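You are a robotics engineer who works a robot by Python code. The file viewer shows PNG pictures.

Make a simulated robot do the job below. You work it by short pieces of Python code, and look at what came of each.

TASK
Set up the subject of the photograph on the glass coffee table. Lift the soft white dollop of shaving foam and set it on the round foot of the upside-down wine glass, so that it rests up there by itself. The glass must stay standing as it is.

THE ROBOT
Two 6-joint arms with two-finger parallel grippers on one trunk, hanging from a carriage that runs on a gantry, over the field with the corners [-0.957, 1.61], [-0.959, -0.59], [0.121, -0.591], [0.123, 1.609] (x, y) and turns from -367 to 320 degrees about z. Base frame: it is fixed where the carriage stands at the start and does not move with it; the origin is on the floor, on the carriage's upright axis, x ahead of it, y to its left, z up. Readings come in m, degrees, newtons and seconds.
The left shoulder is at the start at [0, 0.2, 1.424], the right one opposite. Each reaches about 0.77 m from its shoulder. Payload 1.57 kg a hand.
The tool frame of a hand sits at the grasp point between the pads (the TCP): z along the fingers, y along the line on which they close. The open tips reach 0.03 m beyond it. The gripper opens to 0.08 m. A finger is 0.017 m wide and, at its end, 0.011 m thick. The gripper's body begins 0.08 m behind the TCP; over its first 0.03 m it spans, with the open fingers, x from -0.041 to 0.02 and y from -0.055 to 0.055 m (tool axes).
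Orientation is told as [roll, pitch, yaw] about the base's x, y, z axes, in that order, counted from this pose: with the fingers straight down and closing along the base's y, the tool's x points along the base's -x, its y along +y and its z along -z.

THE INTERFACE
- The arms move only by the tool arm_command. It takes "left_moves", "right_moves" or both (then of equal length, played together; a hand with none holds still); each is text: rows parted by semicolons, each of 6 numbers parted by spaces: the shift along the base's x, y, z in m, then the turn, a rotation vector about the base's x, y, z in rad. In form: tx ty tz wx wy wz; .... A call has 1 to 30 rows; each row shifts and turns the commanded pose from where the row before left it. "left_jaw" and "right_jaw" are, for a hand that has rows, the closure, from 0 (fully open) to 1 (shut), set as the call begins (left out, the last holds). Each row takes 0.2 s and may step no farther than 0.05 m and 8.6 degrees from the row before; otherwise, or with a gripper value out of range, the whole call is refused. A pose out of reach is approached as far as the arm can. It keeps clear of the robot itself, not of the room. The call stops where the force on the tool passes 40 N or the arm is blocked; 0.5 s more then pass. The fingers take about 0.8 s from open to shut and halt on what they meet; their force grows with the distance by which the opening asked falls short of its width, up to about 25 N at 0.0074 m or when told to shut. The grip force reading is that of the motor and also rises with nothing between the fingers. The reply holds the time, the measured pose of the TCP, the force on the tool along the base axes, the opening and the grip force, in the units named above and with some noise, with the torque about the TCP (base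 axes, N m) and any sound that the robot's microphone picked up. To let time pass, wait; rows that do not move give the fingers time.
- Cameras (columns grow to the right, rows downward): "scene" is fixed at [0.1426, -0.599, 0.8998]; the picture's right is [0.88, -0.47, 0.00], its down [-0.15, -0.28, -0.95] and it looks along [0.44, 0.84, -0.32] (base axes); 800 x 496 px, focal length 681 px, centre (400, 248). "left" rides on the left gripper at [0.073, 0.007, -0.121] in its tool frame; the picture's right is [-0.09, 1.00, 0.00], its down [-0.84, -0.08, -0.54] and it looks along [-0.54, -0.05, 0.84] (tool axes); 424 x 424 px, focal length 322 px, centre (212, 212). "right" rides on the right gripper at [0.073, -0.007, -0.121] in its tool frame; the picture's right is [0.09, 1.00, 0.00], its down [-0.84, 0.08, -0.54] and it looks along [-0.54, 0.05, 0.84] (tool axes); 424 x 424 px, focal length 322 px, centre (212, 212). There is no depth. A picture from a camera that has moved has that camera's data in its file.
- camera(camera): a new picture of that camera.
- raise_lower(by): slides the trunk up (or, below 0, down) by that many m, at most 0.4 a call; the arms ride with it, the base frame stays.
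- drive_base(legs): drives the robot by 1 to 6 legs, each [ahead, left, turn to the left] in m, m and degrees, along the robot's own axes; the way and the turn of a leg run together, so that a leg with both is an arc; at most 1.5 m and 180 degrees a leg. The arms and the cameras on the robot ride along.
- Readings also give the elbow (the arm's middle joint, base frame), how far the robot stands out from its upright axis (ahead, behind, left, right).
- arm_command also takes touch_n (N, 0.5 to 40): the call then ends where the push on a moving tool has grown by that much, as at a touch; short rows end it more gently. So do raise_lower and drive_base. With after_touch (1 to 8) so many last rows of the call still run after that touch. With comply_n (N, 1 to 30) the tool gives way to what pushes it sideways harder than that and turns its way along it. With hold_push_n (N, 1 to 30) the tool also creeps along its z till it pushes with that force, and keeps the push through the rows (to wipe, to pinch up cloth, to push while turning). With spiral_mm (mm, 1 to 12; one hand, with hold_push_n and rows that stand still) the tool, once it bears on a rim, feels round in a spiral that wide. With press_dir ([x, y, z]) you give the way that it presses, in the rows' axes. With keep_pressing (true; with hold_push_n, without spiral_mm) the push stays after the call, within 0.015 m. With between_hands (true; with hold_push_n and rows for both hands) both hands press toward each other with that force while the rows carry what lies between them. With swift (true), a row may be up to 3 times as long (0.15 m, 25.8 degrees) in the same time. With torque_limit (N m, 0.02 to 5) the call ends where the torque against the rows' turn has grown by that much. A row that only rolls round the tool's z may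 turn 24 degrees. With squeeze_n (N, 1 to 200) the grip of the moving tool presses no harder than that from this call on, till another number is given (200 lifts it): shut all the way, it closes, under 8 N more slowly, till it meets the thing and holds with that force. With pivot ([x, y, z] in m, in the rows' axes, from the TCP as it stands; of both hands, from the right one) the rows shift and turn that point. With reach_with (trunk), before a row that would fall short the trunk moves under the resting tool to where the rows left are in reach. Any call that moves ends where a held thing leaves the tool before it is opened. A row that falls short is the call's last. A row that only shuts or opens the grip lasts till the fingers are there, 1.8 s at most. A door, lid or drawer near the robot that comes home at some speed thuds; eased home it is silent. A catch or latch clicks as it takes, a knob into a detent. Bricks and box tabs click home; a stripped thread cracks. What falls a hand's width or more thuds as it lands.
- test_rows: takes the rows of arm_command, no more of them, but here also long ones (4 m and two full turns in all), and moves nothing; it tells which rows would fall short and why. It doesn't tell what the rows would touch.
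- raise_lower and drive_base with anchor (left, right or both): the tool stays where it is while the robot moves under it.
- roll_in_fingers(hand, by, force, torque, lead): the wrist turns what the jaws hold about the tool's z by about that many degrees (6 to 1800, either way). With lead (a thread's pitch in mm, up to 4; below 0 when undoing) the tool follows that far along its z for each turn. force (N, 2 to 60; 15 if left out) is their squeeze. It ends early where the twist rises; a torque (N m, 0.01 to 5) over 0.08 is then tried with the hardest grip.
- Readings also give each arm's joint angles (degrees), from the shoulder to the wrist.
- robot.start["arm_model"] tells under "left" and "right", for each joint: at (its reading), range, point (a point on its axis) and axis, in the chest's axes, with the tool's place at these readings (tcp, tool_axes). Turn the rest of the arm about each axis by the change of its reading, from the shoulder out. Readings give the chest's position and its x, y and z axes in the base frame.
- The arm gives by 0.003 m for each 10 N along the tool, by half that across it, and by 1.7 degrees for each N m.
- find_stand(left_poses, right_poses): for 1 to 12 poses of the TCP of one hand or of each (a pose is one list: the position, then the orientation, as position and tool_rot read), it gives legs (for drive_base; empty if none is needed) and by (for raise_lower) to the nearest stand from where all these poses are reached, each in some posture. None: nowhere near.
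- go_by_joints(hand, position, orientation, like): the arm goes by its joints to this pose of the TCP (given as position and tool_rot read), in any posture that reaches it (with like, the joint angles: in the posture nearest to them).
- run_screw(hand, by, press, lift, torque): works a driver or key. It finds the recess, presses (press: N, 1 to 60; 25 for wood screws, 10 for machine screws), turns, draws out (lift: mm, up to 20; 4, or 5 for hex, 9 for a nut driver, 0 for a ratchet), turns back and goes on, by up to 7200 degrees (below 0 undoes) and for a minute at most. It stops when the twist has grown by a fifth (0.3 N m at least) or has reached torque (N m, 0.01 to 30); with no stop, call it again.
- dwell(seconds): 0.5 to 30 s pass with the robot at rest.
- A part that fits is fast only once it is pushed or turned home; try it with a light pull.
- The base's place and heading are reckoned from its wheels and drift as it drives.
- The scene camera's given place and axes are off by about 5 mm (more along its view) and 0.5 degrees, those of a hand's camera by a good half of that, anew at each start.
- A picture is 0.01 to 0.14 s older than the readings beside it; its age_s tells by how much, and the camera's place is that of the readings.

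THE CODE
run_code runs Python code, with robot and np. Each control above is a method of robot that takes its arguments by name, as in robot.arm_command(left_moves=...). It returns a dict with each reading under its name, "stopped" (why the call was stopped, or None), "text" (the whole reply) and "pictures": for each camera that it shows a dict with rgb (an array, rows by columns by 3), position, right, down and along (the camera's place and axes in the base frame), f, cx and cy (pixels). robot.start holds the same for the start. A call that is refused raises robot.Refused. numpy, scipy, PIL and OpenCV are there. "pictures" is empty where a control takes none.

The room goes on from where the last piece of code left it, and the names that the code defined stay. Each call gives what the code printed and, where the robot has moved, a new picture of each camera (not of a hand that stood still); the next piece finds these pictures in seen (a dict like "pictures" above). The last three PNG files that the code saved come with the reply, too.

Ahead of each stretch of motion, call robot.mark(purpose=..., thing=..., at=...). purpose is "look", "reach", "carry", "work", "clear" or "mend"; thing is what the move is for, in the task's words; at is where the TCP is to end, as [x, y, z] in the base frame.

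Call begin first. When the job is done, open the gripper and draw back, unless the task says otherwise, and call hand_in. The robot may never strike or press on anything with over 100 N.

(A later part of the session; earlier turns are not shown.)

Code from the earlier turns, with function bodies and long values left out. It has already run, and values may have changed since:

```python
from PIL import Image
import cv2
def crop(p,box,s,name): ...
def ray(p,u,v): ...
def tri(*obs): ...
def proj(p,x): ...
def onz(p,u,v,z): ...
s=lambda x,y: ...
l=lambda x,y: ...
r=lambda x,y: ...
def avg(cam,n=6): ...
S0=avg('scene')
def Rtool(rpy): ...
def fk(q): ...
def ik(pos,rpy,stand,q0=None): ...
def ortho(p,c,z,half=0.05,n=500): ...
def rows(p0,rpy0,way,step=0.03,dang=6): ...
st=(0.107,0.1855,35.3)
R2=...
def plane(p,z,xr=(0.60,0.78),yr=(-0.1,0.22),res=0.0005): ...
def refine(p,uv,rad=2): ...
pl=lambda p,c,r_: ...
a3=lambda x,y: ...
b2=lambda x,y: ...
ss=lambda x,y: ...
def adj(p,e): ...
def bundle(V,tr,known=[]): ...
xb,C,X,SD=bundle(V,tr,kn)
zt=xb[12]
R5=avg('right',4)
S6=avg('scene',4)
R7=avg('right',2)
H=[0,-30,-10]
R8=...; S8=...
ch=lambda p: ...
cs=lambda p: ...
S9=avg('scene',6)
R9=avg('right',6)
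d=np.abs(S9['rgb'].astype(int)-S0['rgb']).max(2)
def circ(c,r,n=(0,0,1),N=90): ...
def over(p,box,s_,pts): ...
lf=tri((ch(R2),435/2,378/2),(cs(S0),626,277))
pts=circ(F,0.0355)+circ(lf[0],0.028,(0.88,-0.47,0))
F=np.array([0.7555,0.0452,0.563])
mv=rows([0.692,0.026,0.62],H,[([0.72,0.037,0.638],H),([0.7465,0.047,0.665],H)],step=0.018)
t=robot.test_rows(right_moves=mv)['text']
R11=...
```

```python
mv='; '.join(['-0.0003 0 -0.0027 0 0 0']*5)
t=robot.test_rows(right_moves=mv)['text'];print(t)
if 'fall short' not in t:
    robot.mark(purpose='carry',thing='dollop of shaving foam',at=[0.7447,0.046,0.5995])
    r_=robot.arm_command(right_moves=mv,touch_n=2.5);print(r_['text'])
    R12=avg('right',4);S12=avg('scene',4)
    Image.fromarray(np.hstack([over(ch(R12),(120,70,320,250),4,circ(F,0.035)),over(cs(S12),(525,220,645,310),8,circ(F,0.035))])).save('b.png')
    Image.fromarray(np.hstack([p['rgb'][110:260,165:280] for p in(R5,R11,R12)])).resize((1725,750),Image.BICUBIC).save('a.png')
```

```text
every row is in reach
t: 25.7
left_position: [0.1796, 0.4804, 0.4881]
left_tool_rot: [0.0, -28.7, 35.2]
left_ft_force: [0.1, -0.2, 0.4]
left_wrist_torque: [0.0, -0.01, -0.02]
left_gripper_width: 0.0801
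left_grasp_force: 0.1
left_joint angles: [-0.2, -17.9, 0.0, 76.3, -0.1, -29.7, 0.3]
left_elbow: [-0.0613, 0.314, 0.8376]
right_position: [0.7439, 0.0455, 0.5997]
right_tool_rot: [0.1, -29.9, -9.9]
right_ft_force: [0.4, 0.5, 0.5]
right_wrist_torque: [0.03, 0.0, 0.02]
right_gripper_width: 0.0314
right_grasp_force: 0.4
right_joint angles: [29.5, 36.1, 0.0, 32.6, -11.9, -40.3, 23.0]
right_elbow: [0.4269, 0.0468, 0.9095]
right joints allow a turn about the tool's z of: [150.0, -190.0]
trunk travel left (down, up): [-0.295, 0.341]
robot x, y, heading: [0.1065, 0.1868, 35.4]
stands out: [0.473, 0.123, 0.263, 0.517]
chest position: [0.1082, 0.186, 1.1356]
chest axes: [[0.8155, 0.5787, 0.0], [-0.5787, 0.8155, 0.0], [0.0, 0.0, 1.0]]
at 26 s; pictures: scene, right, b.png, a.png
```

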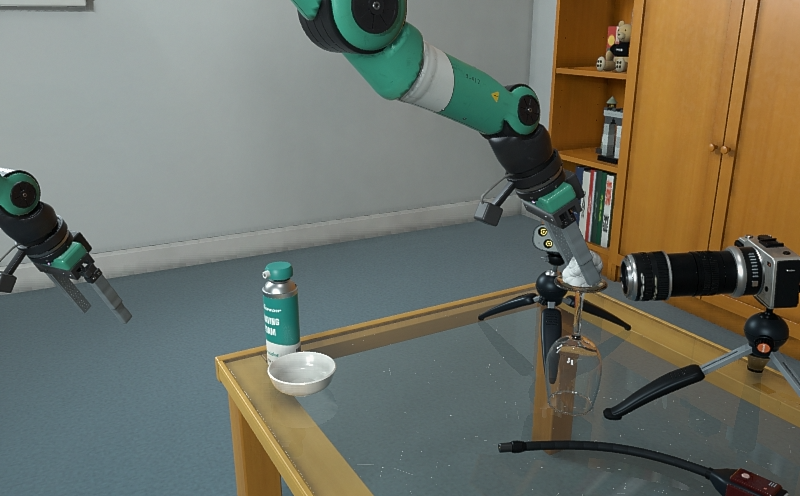

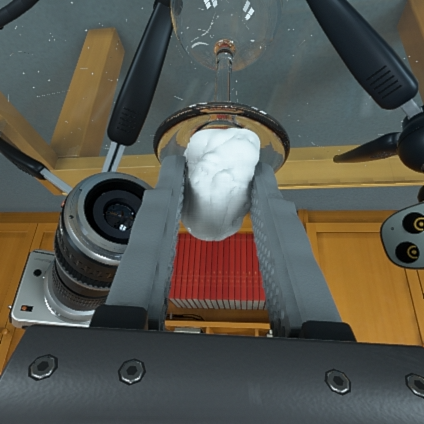

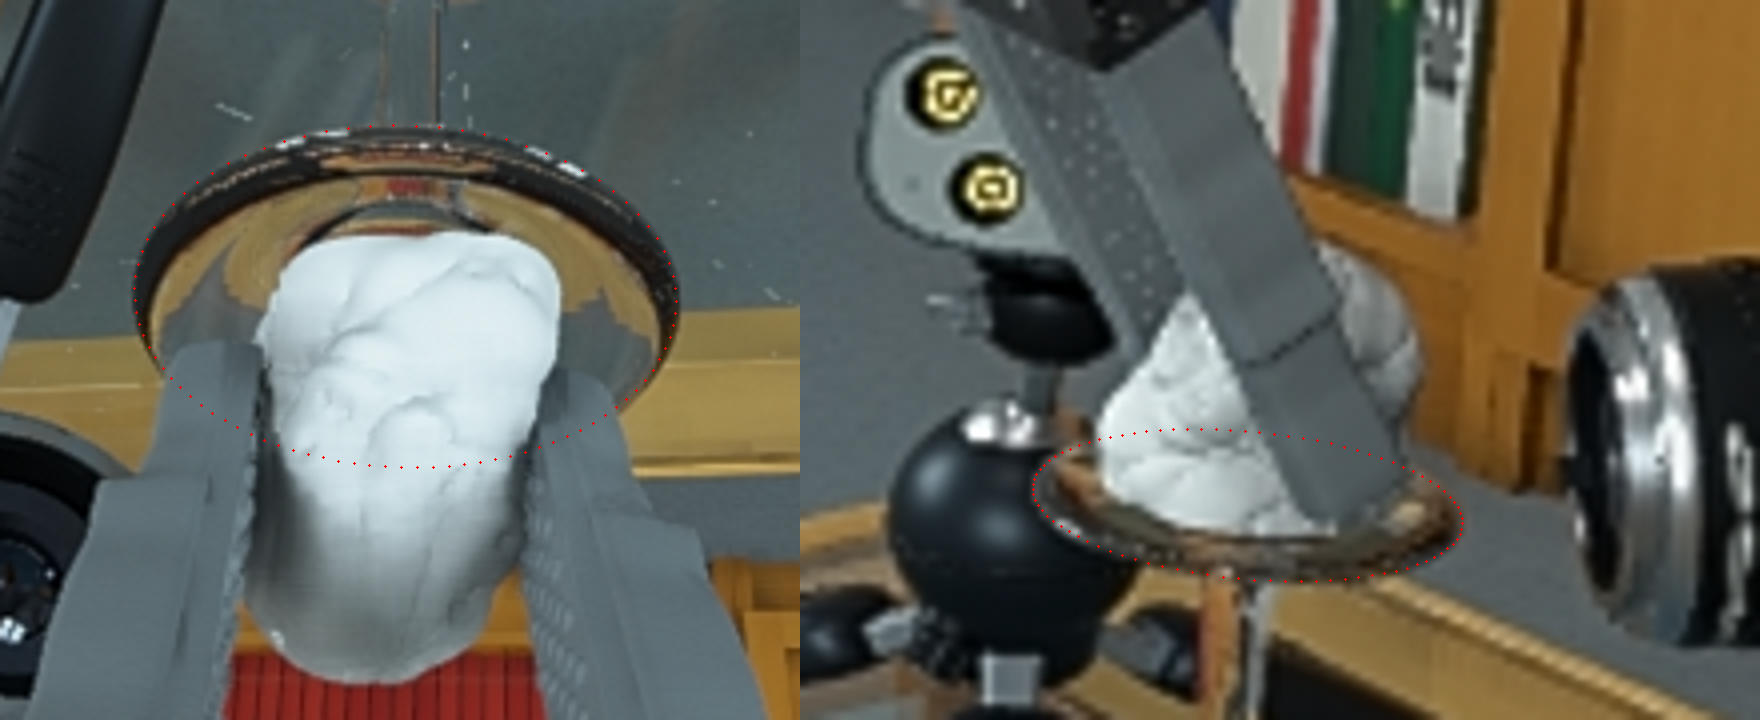

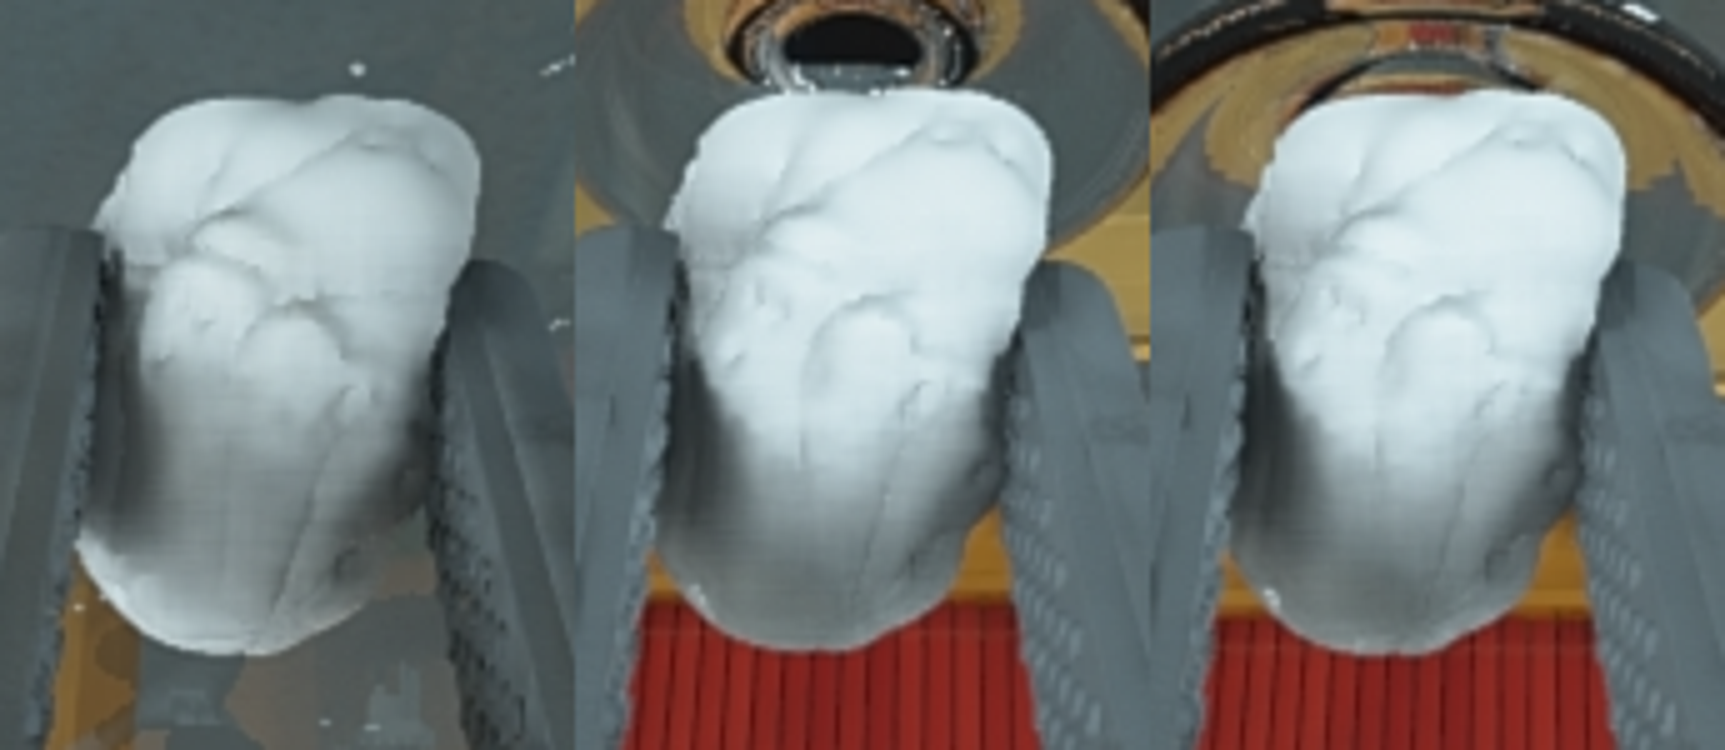

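```python
robot.mark(purpose='clear',thing='dollop of shaving foam',at=r_['right_position'])
r_=robot.arm_command(right_moves='0 0 0 0 0 0',right_jaw=0.18);print(r_['stopped'],r_['right_position'],r_['right_gripper_width'],r_['right_ft_force'])
R13=avg('right',3);S13=avg('scene',3)
Image.fromarray(np.hstack([over(ch(R13),(120,70,320,250),4,circ(F,0.035)),over(cs(S13),(525,220,645,310),8,circ(F,0.035))])).save('b.png')
for way in([([0.715,0.051,0.625],[0,-40,-10]),([0.64,0.064,0.66],[0,-50,-10])],):
    mv=rows(r_['right_position'],H,way,step=0.02,dang=4);print(robot.test_rows(right_moves=mv)['text'])
```

```text
None [0.7439, 0.0456, 0.5996] 0.0655 [0.1, -0.3, 0.1]
every row is in reach
at 26 s; pictures: scene, right, b.png
```

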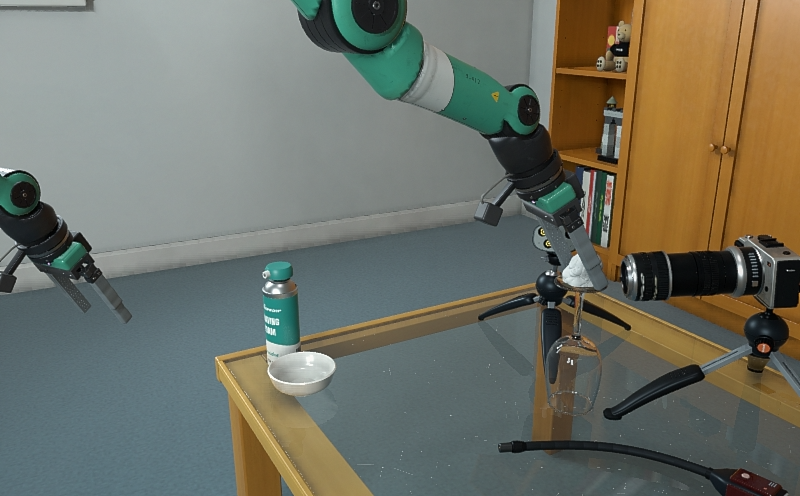

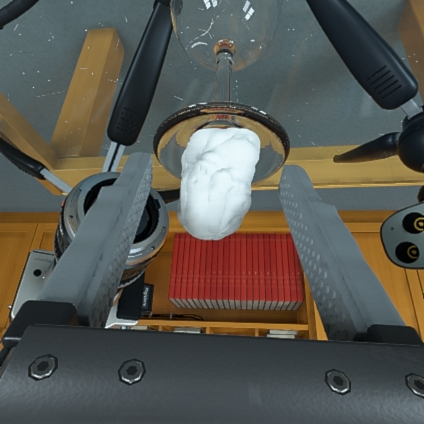

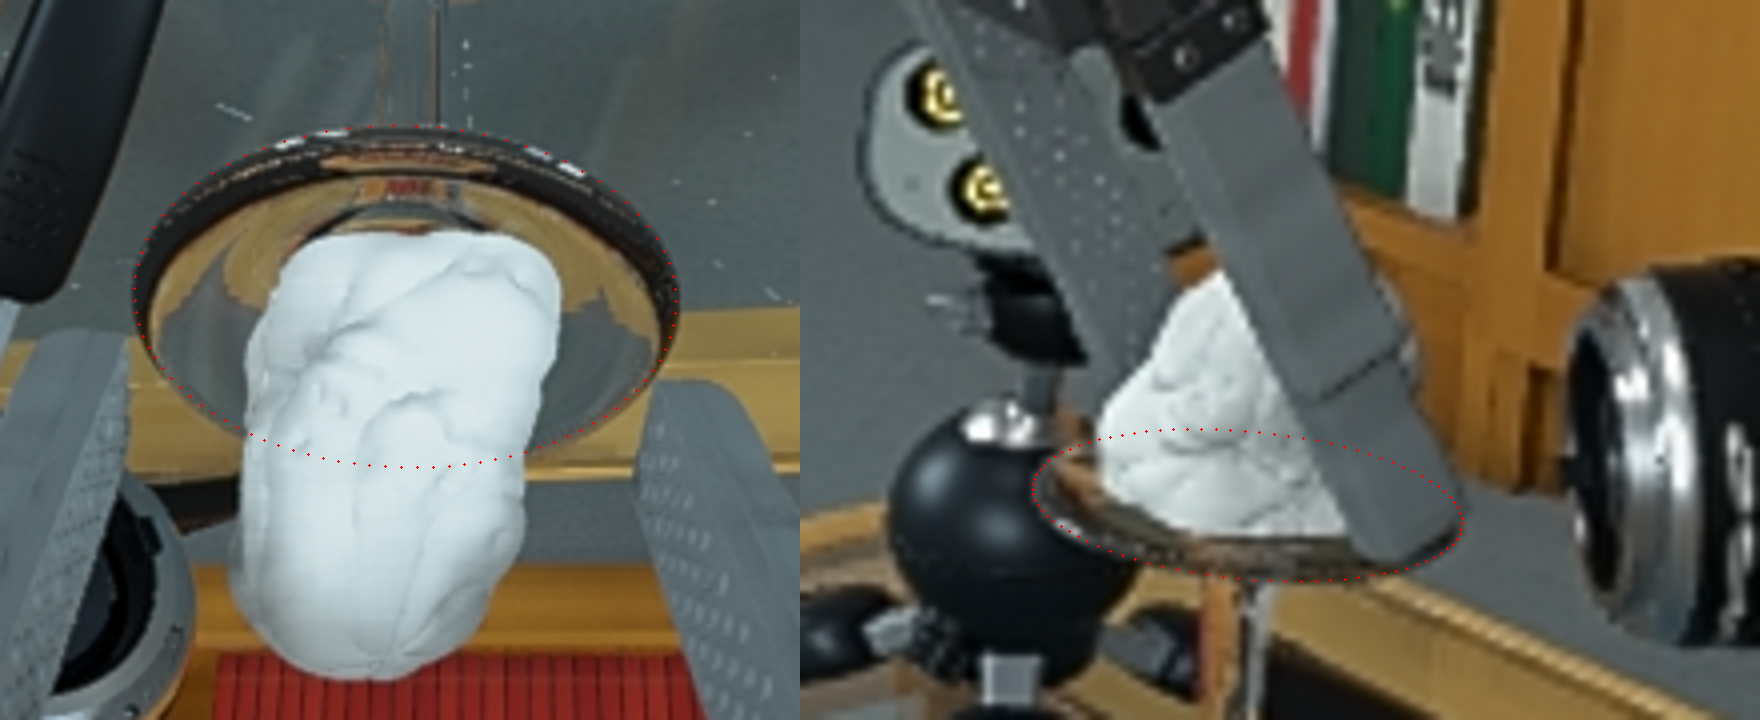

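```python
robot.mark(purpose='clear',thing='dollop of shaving foam',at=[0.64,0.064,0.66])
r_=robot.arm_command(right_moves=mv,right_jaw=0);print(r_['stopped'],r_['right_position'],r_['right_tool_rot'],r_['right_gripper_width'])
R14=avg('right',3);S14=avg('scene',3)
r_=robot.dwell(seconds=2);print(r_['text'])
R15=avg('right',3);S15=avg('scene',3)
Image.fromarray(np.hstack([over(cs(p),(520,230,640,430),5,circ(F,0.035)) for p in(S14,S15)])).save('a.png')
Image.fromarray(np.hstack([p['rgb'] for p in(R14,R15)])).resize((1696,848),Image.BICUBIC).save('b.png')
d=np.abs(S15['rgb'].astype(int)-S0['rgb']).max(2);Image.fromarray(np.clip(d*4,0,255).astype('u1')).save('c.png')
```

```text
None [0.6414, 0.0649, 0.6598] [-0.4, -49.7, -9.6] 0.0802
t: 30.5
left_position: [0.1796, 0.4805, 0.4881]
left_tool_rot: [0.0, -28.8, 35.4]
left_ft_force: [0.2, -0.3, 0.0]
left_mean force: [0.06, 0.19, -0.15]
left_wrist_torque: [0.01, -0.01, 0.01]
left_gripper_width: 0.0801
left_grasp_force: 0.0
left_joint angles: [-0.2, -17.9, 0.0, 76.3, -0.1, -29.7, 0.3]
left_elbow: [-0.0613, 0.314, 0.8376]
right_position: [0.6414, 0.065, 0.6598]
right_tool_rot: [-0.4, -49.7, -9.6]
right_ft_force: [-0.1, -0.8, 0.1]
right_mean force: [0.02, -0.09, 0.02]
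right_wrist_torque: [-0.01, 0.03, 0.01]
right_gripper_width: 0.0802
right_grasp_force: 0.1
right_joint angles: [18.9, -2.0, 0.0, 93.6, -27.3, -48.5, 36.5]
right_elbow: [0.2461, 0.0287, 0.832]
trunk travel left (down, up): [-0.295, 0.341]
robot x, y, heading: [0.1065, 0.1868, 35.4]
stands out: [0.421, 0.123, 0.263, 0.462]
chest position: [0.1081, 0.186, 1.1356]
chest axes: [[0.8155, 0.5787, 0.0], [-0.5787, 0.8155, 0.0], [0.0, 0.0, 1.0]]
at 31 s; pictures: scene, right, a.png, b.png, c.png
```

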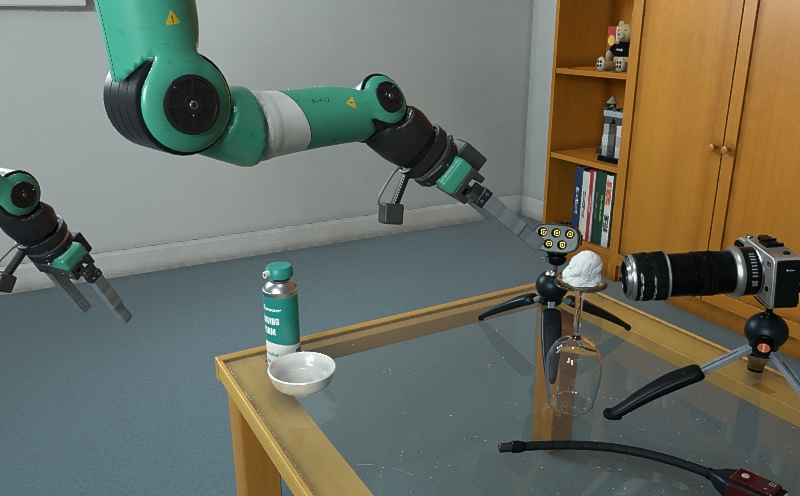

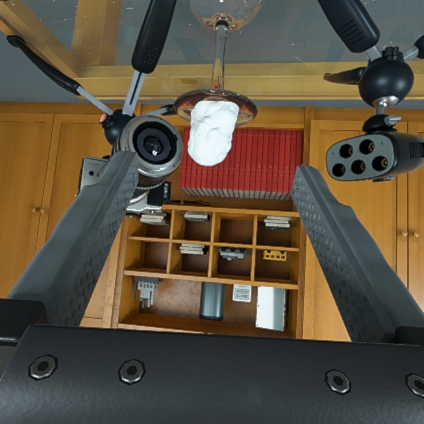

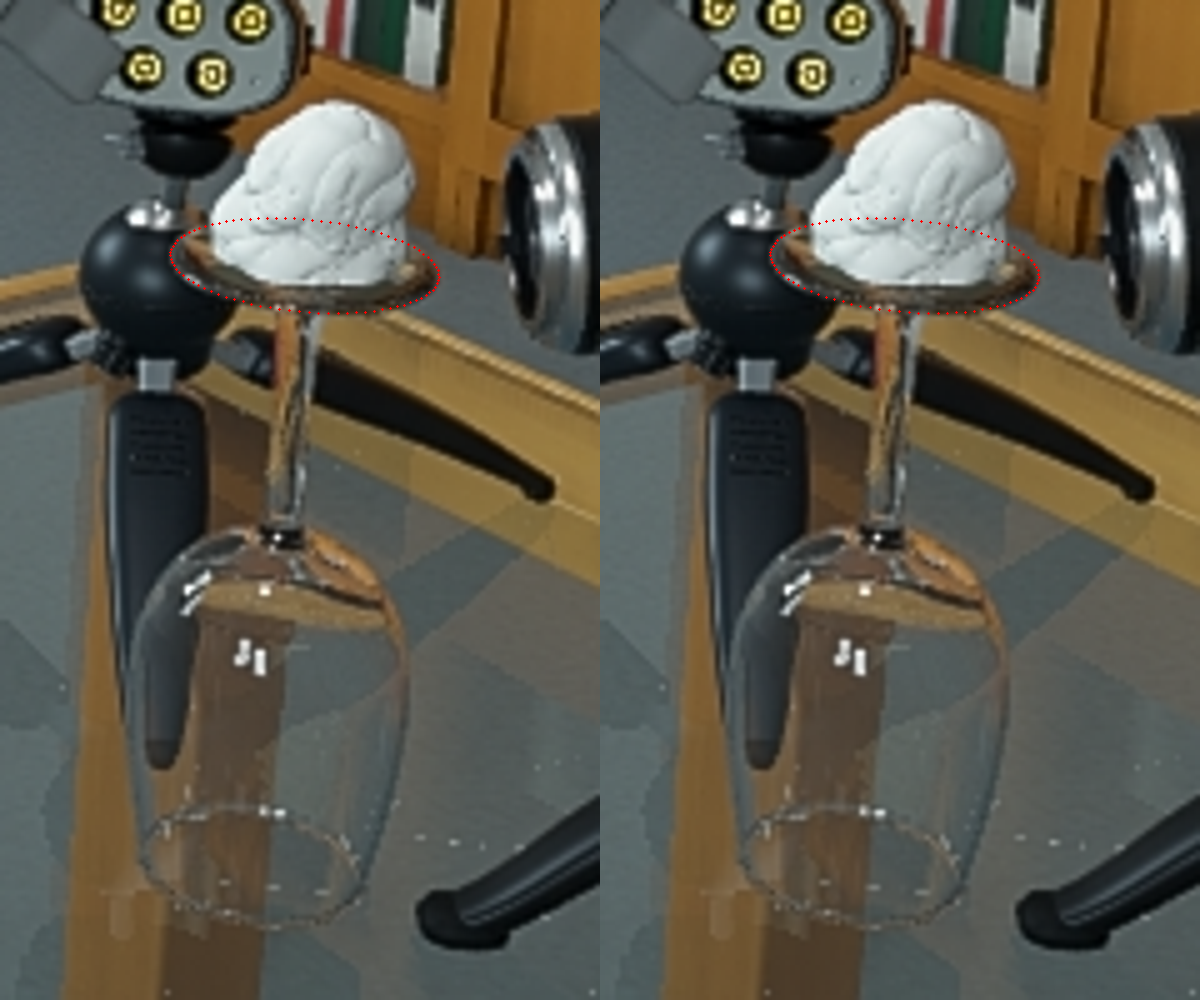

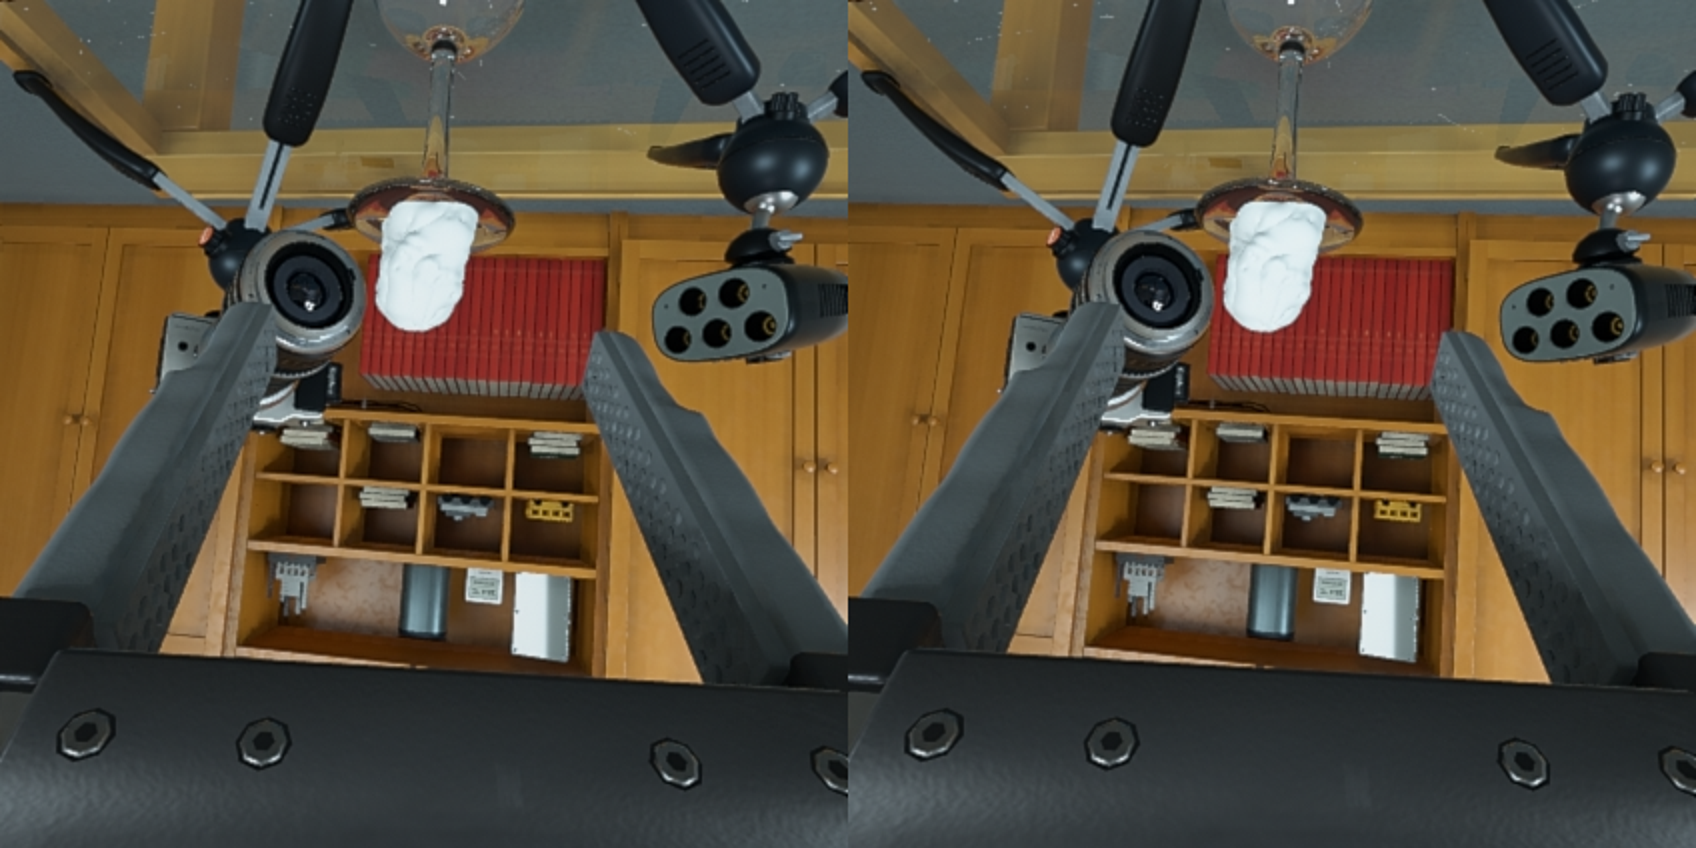

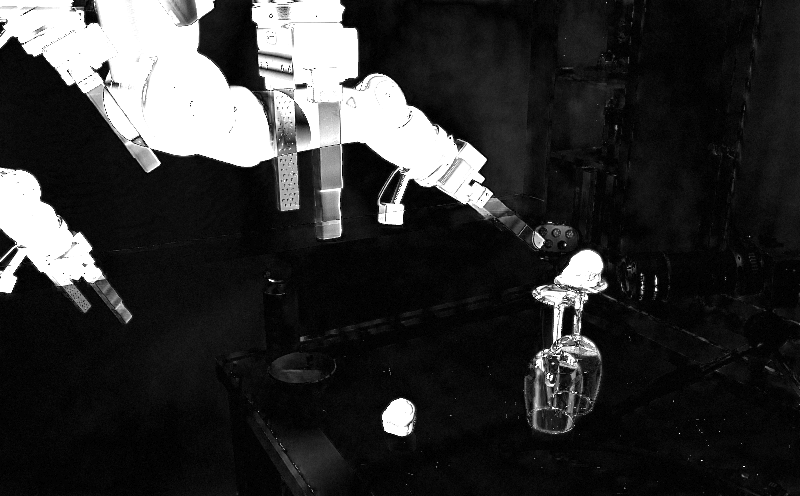

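Request:
hand_in()

```text
Handed in.
```

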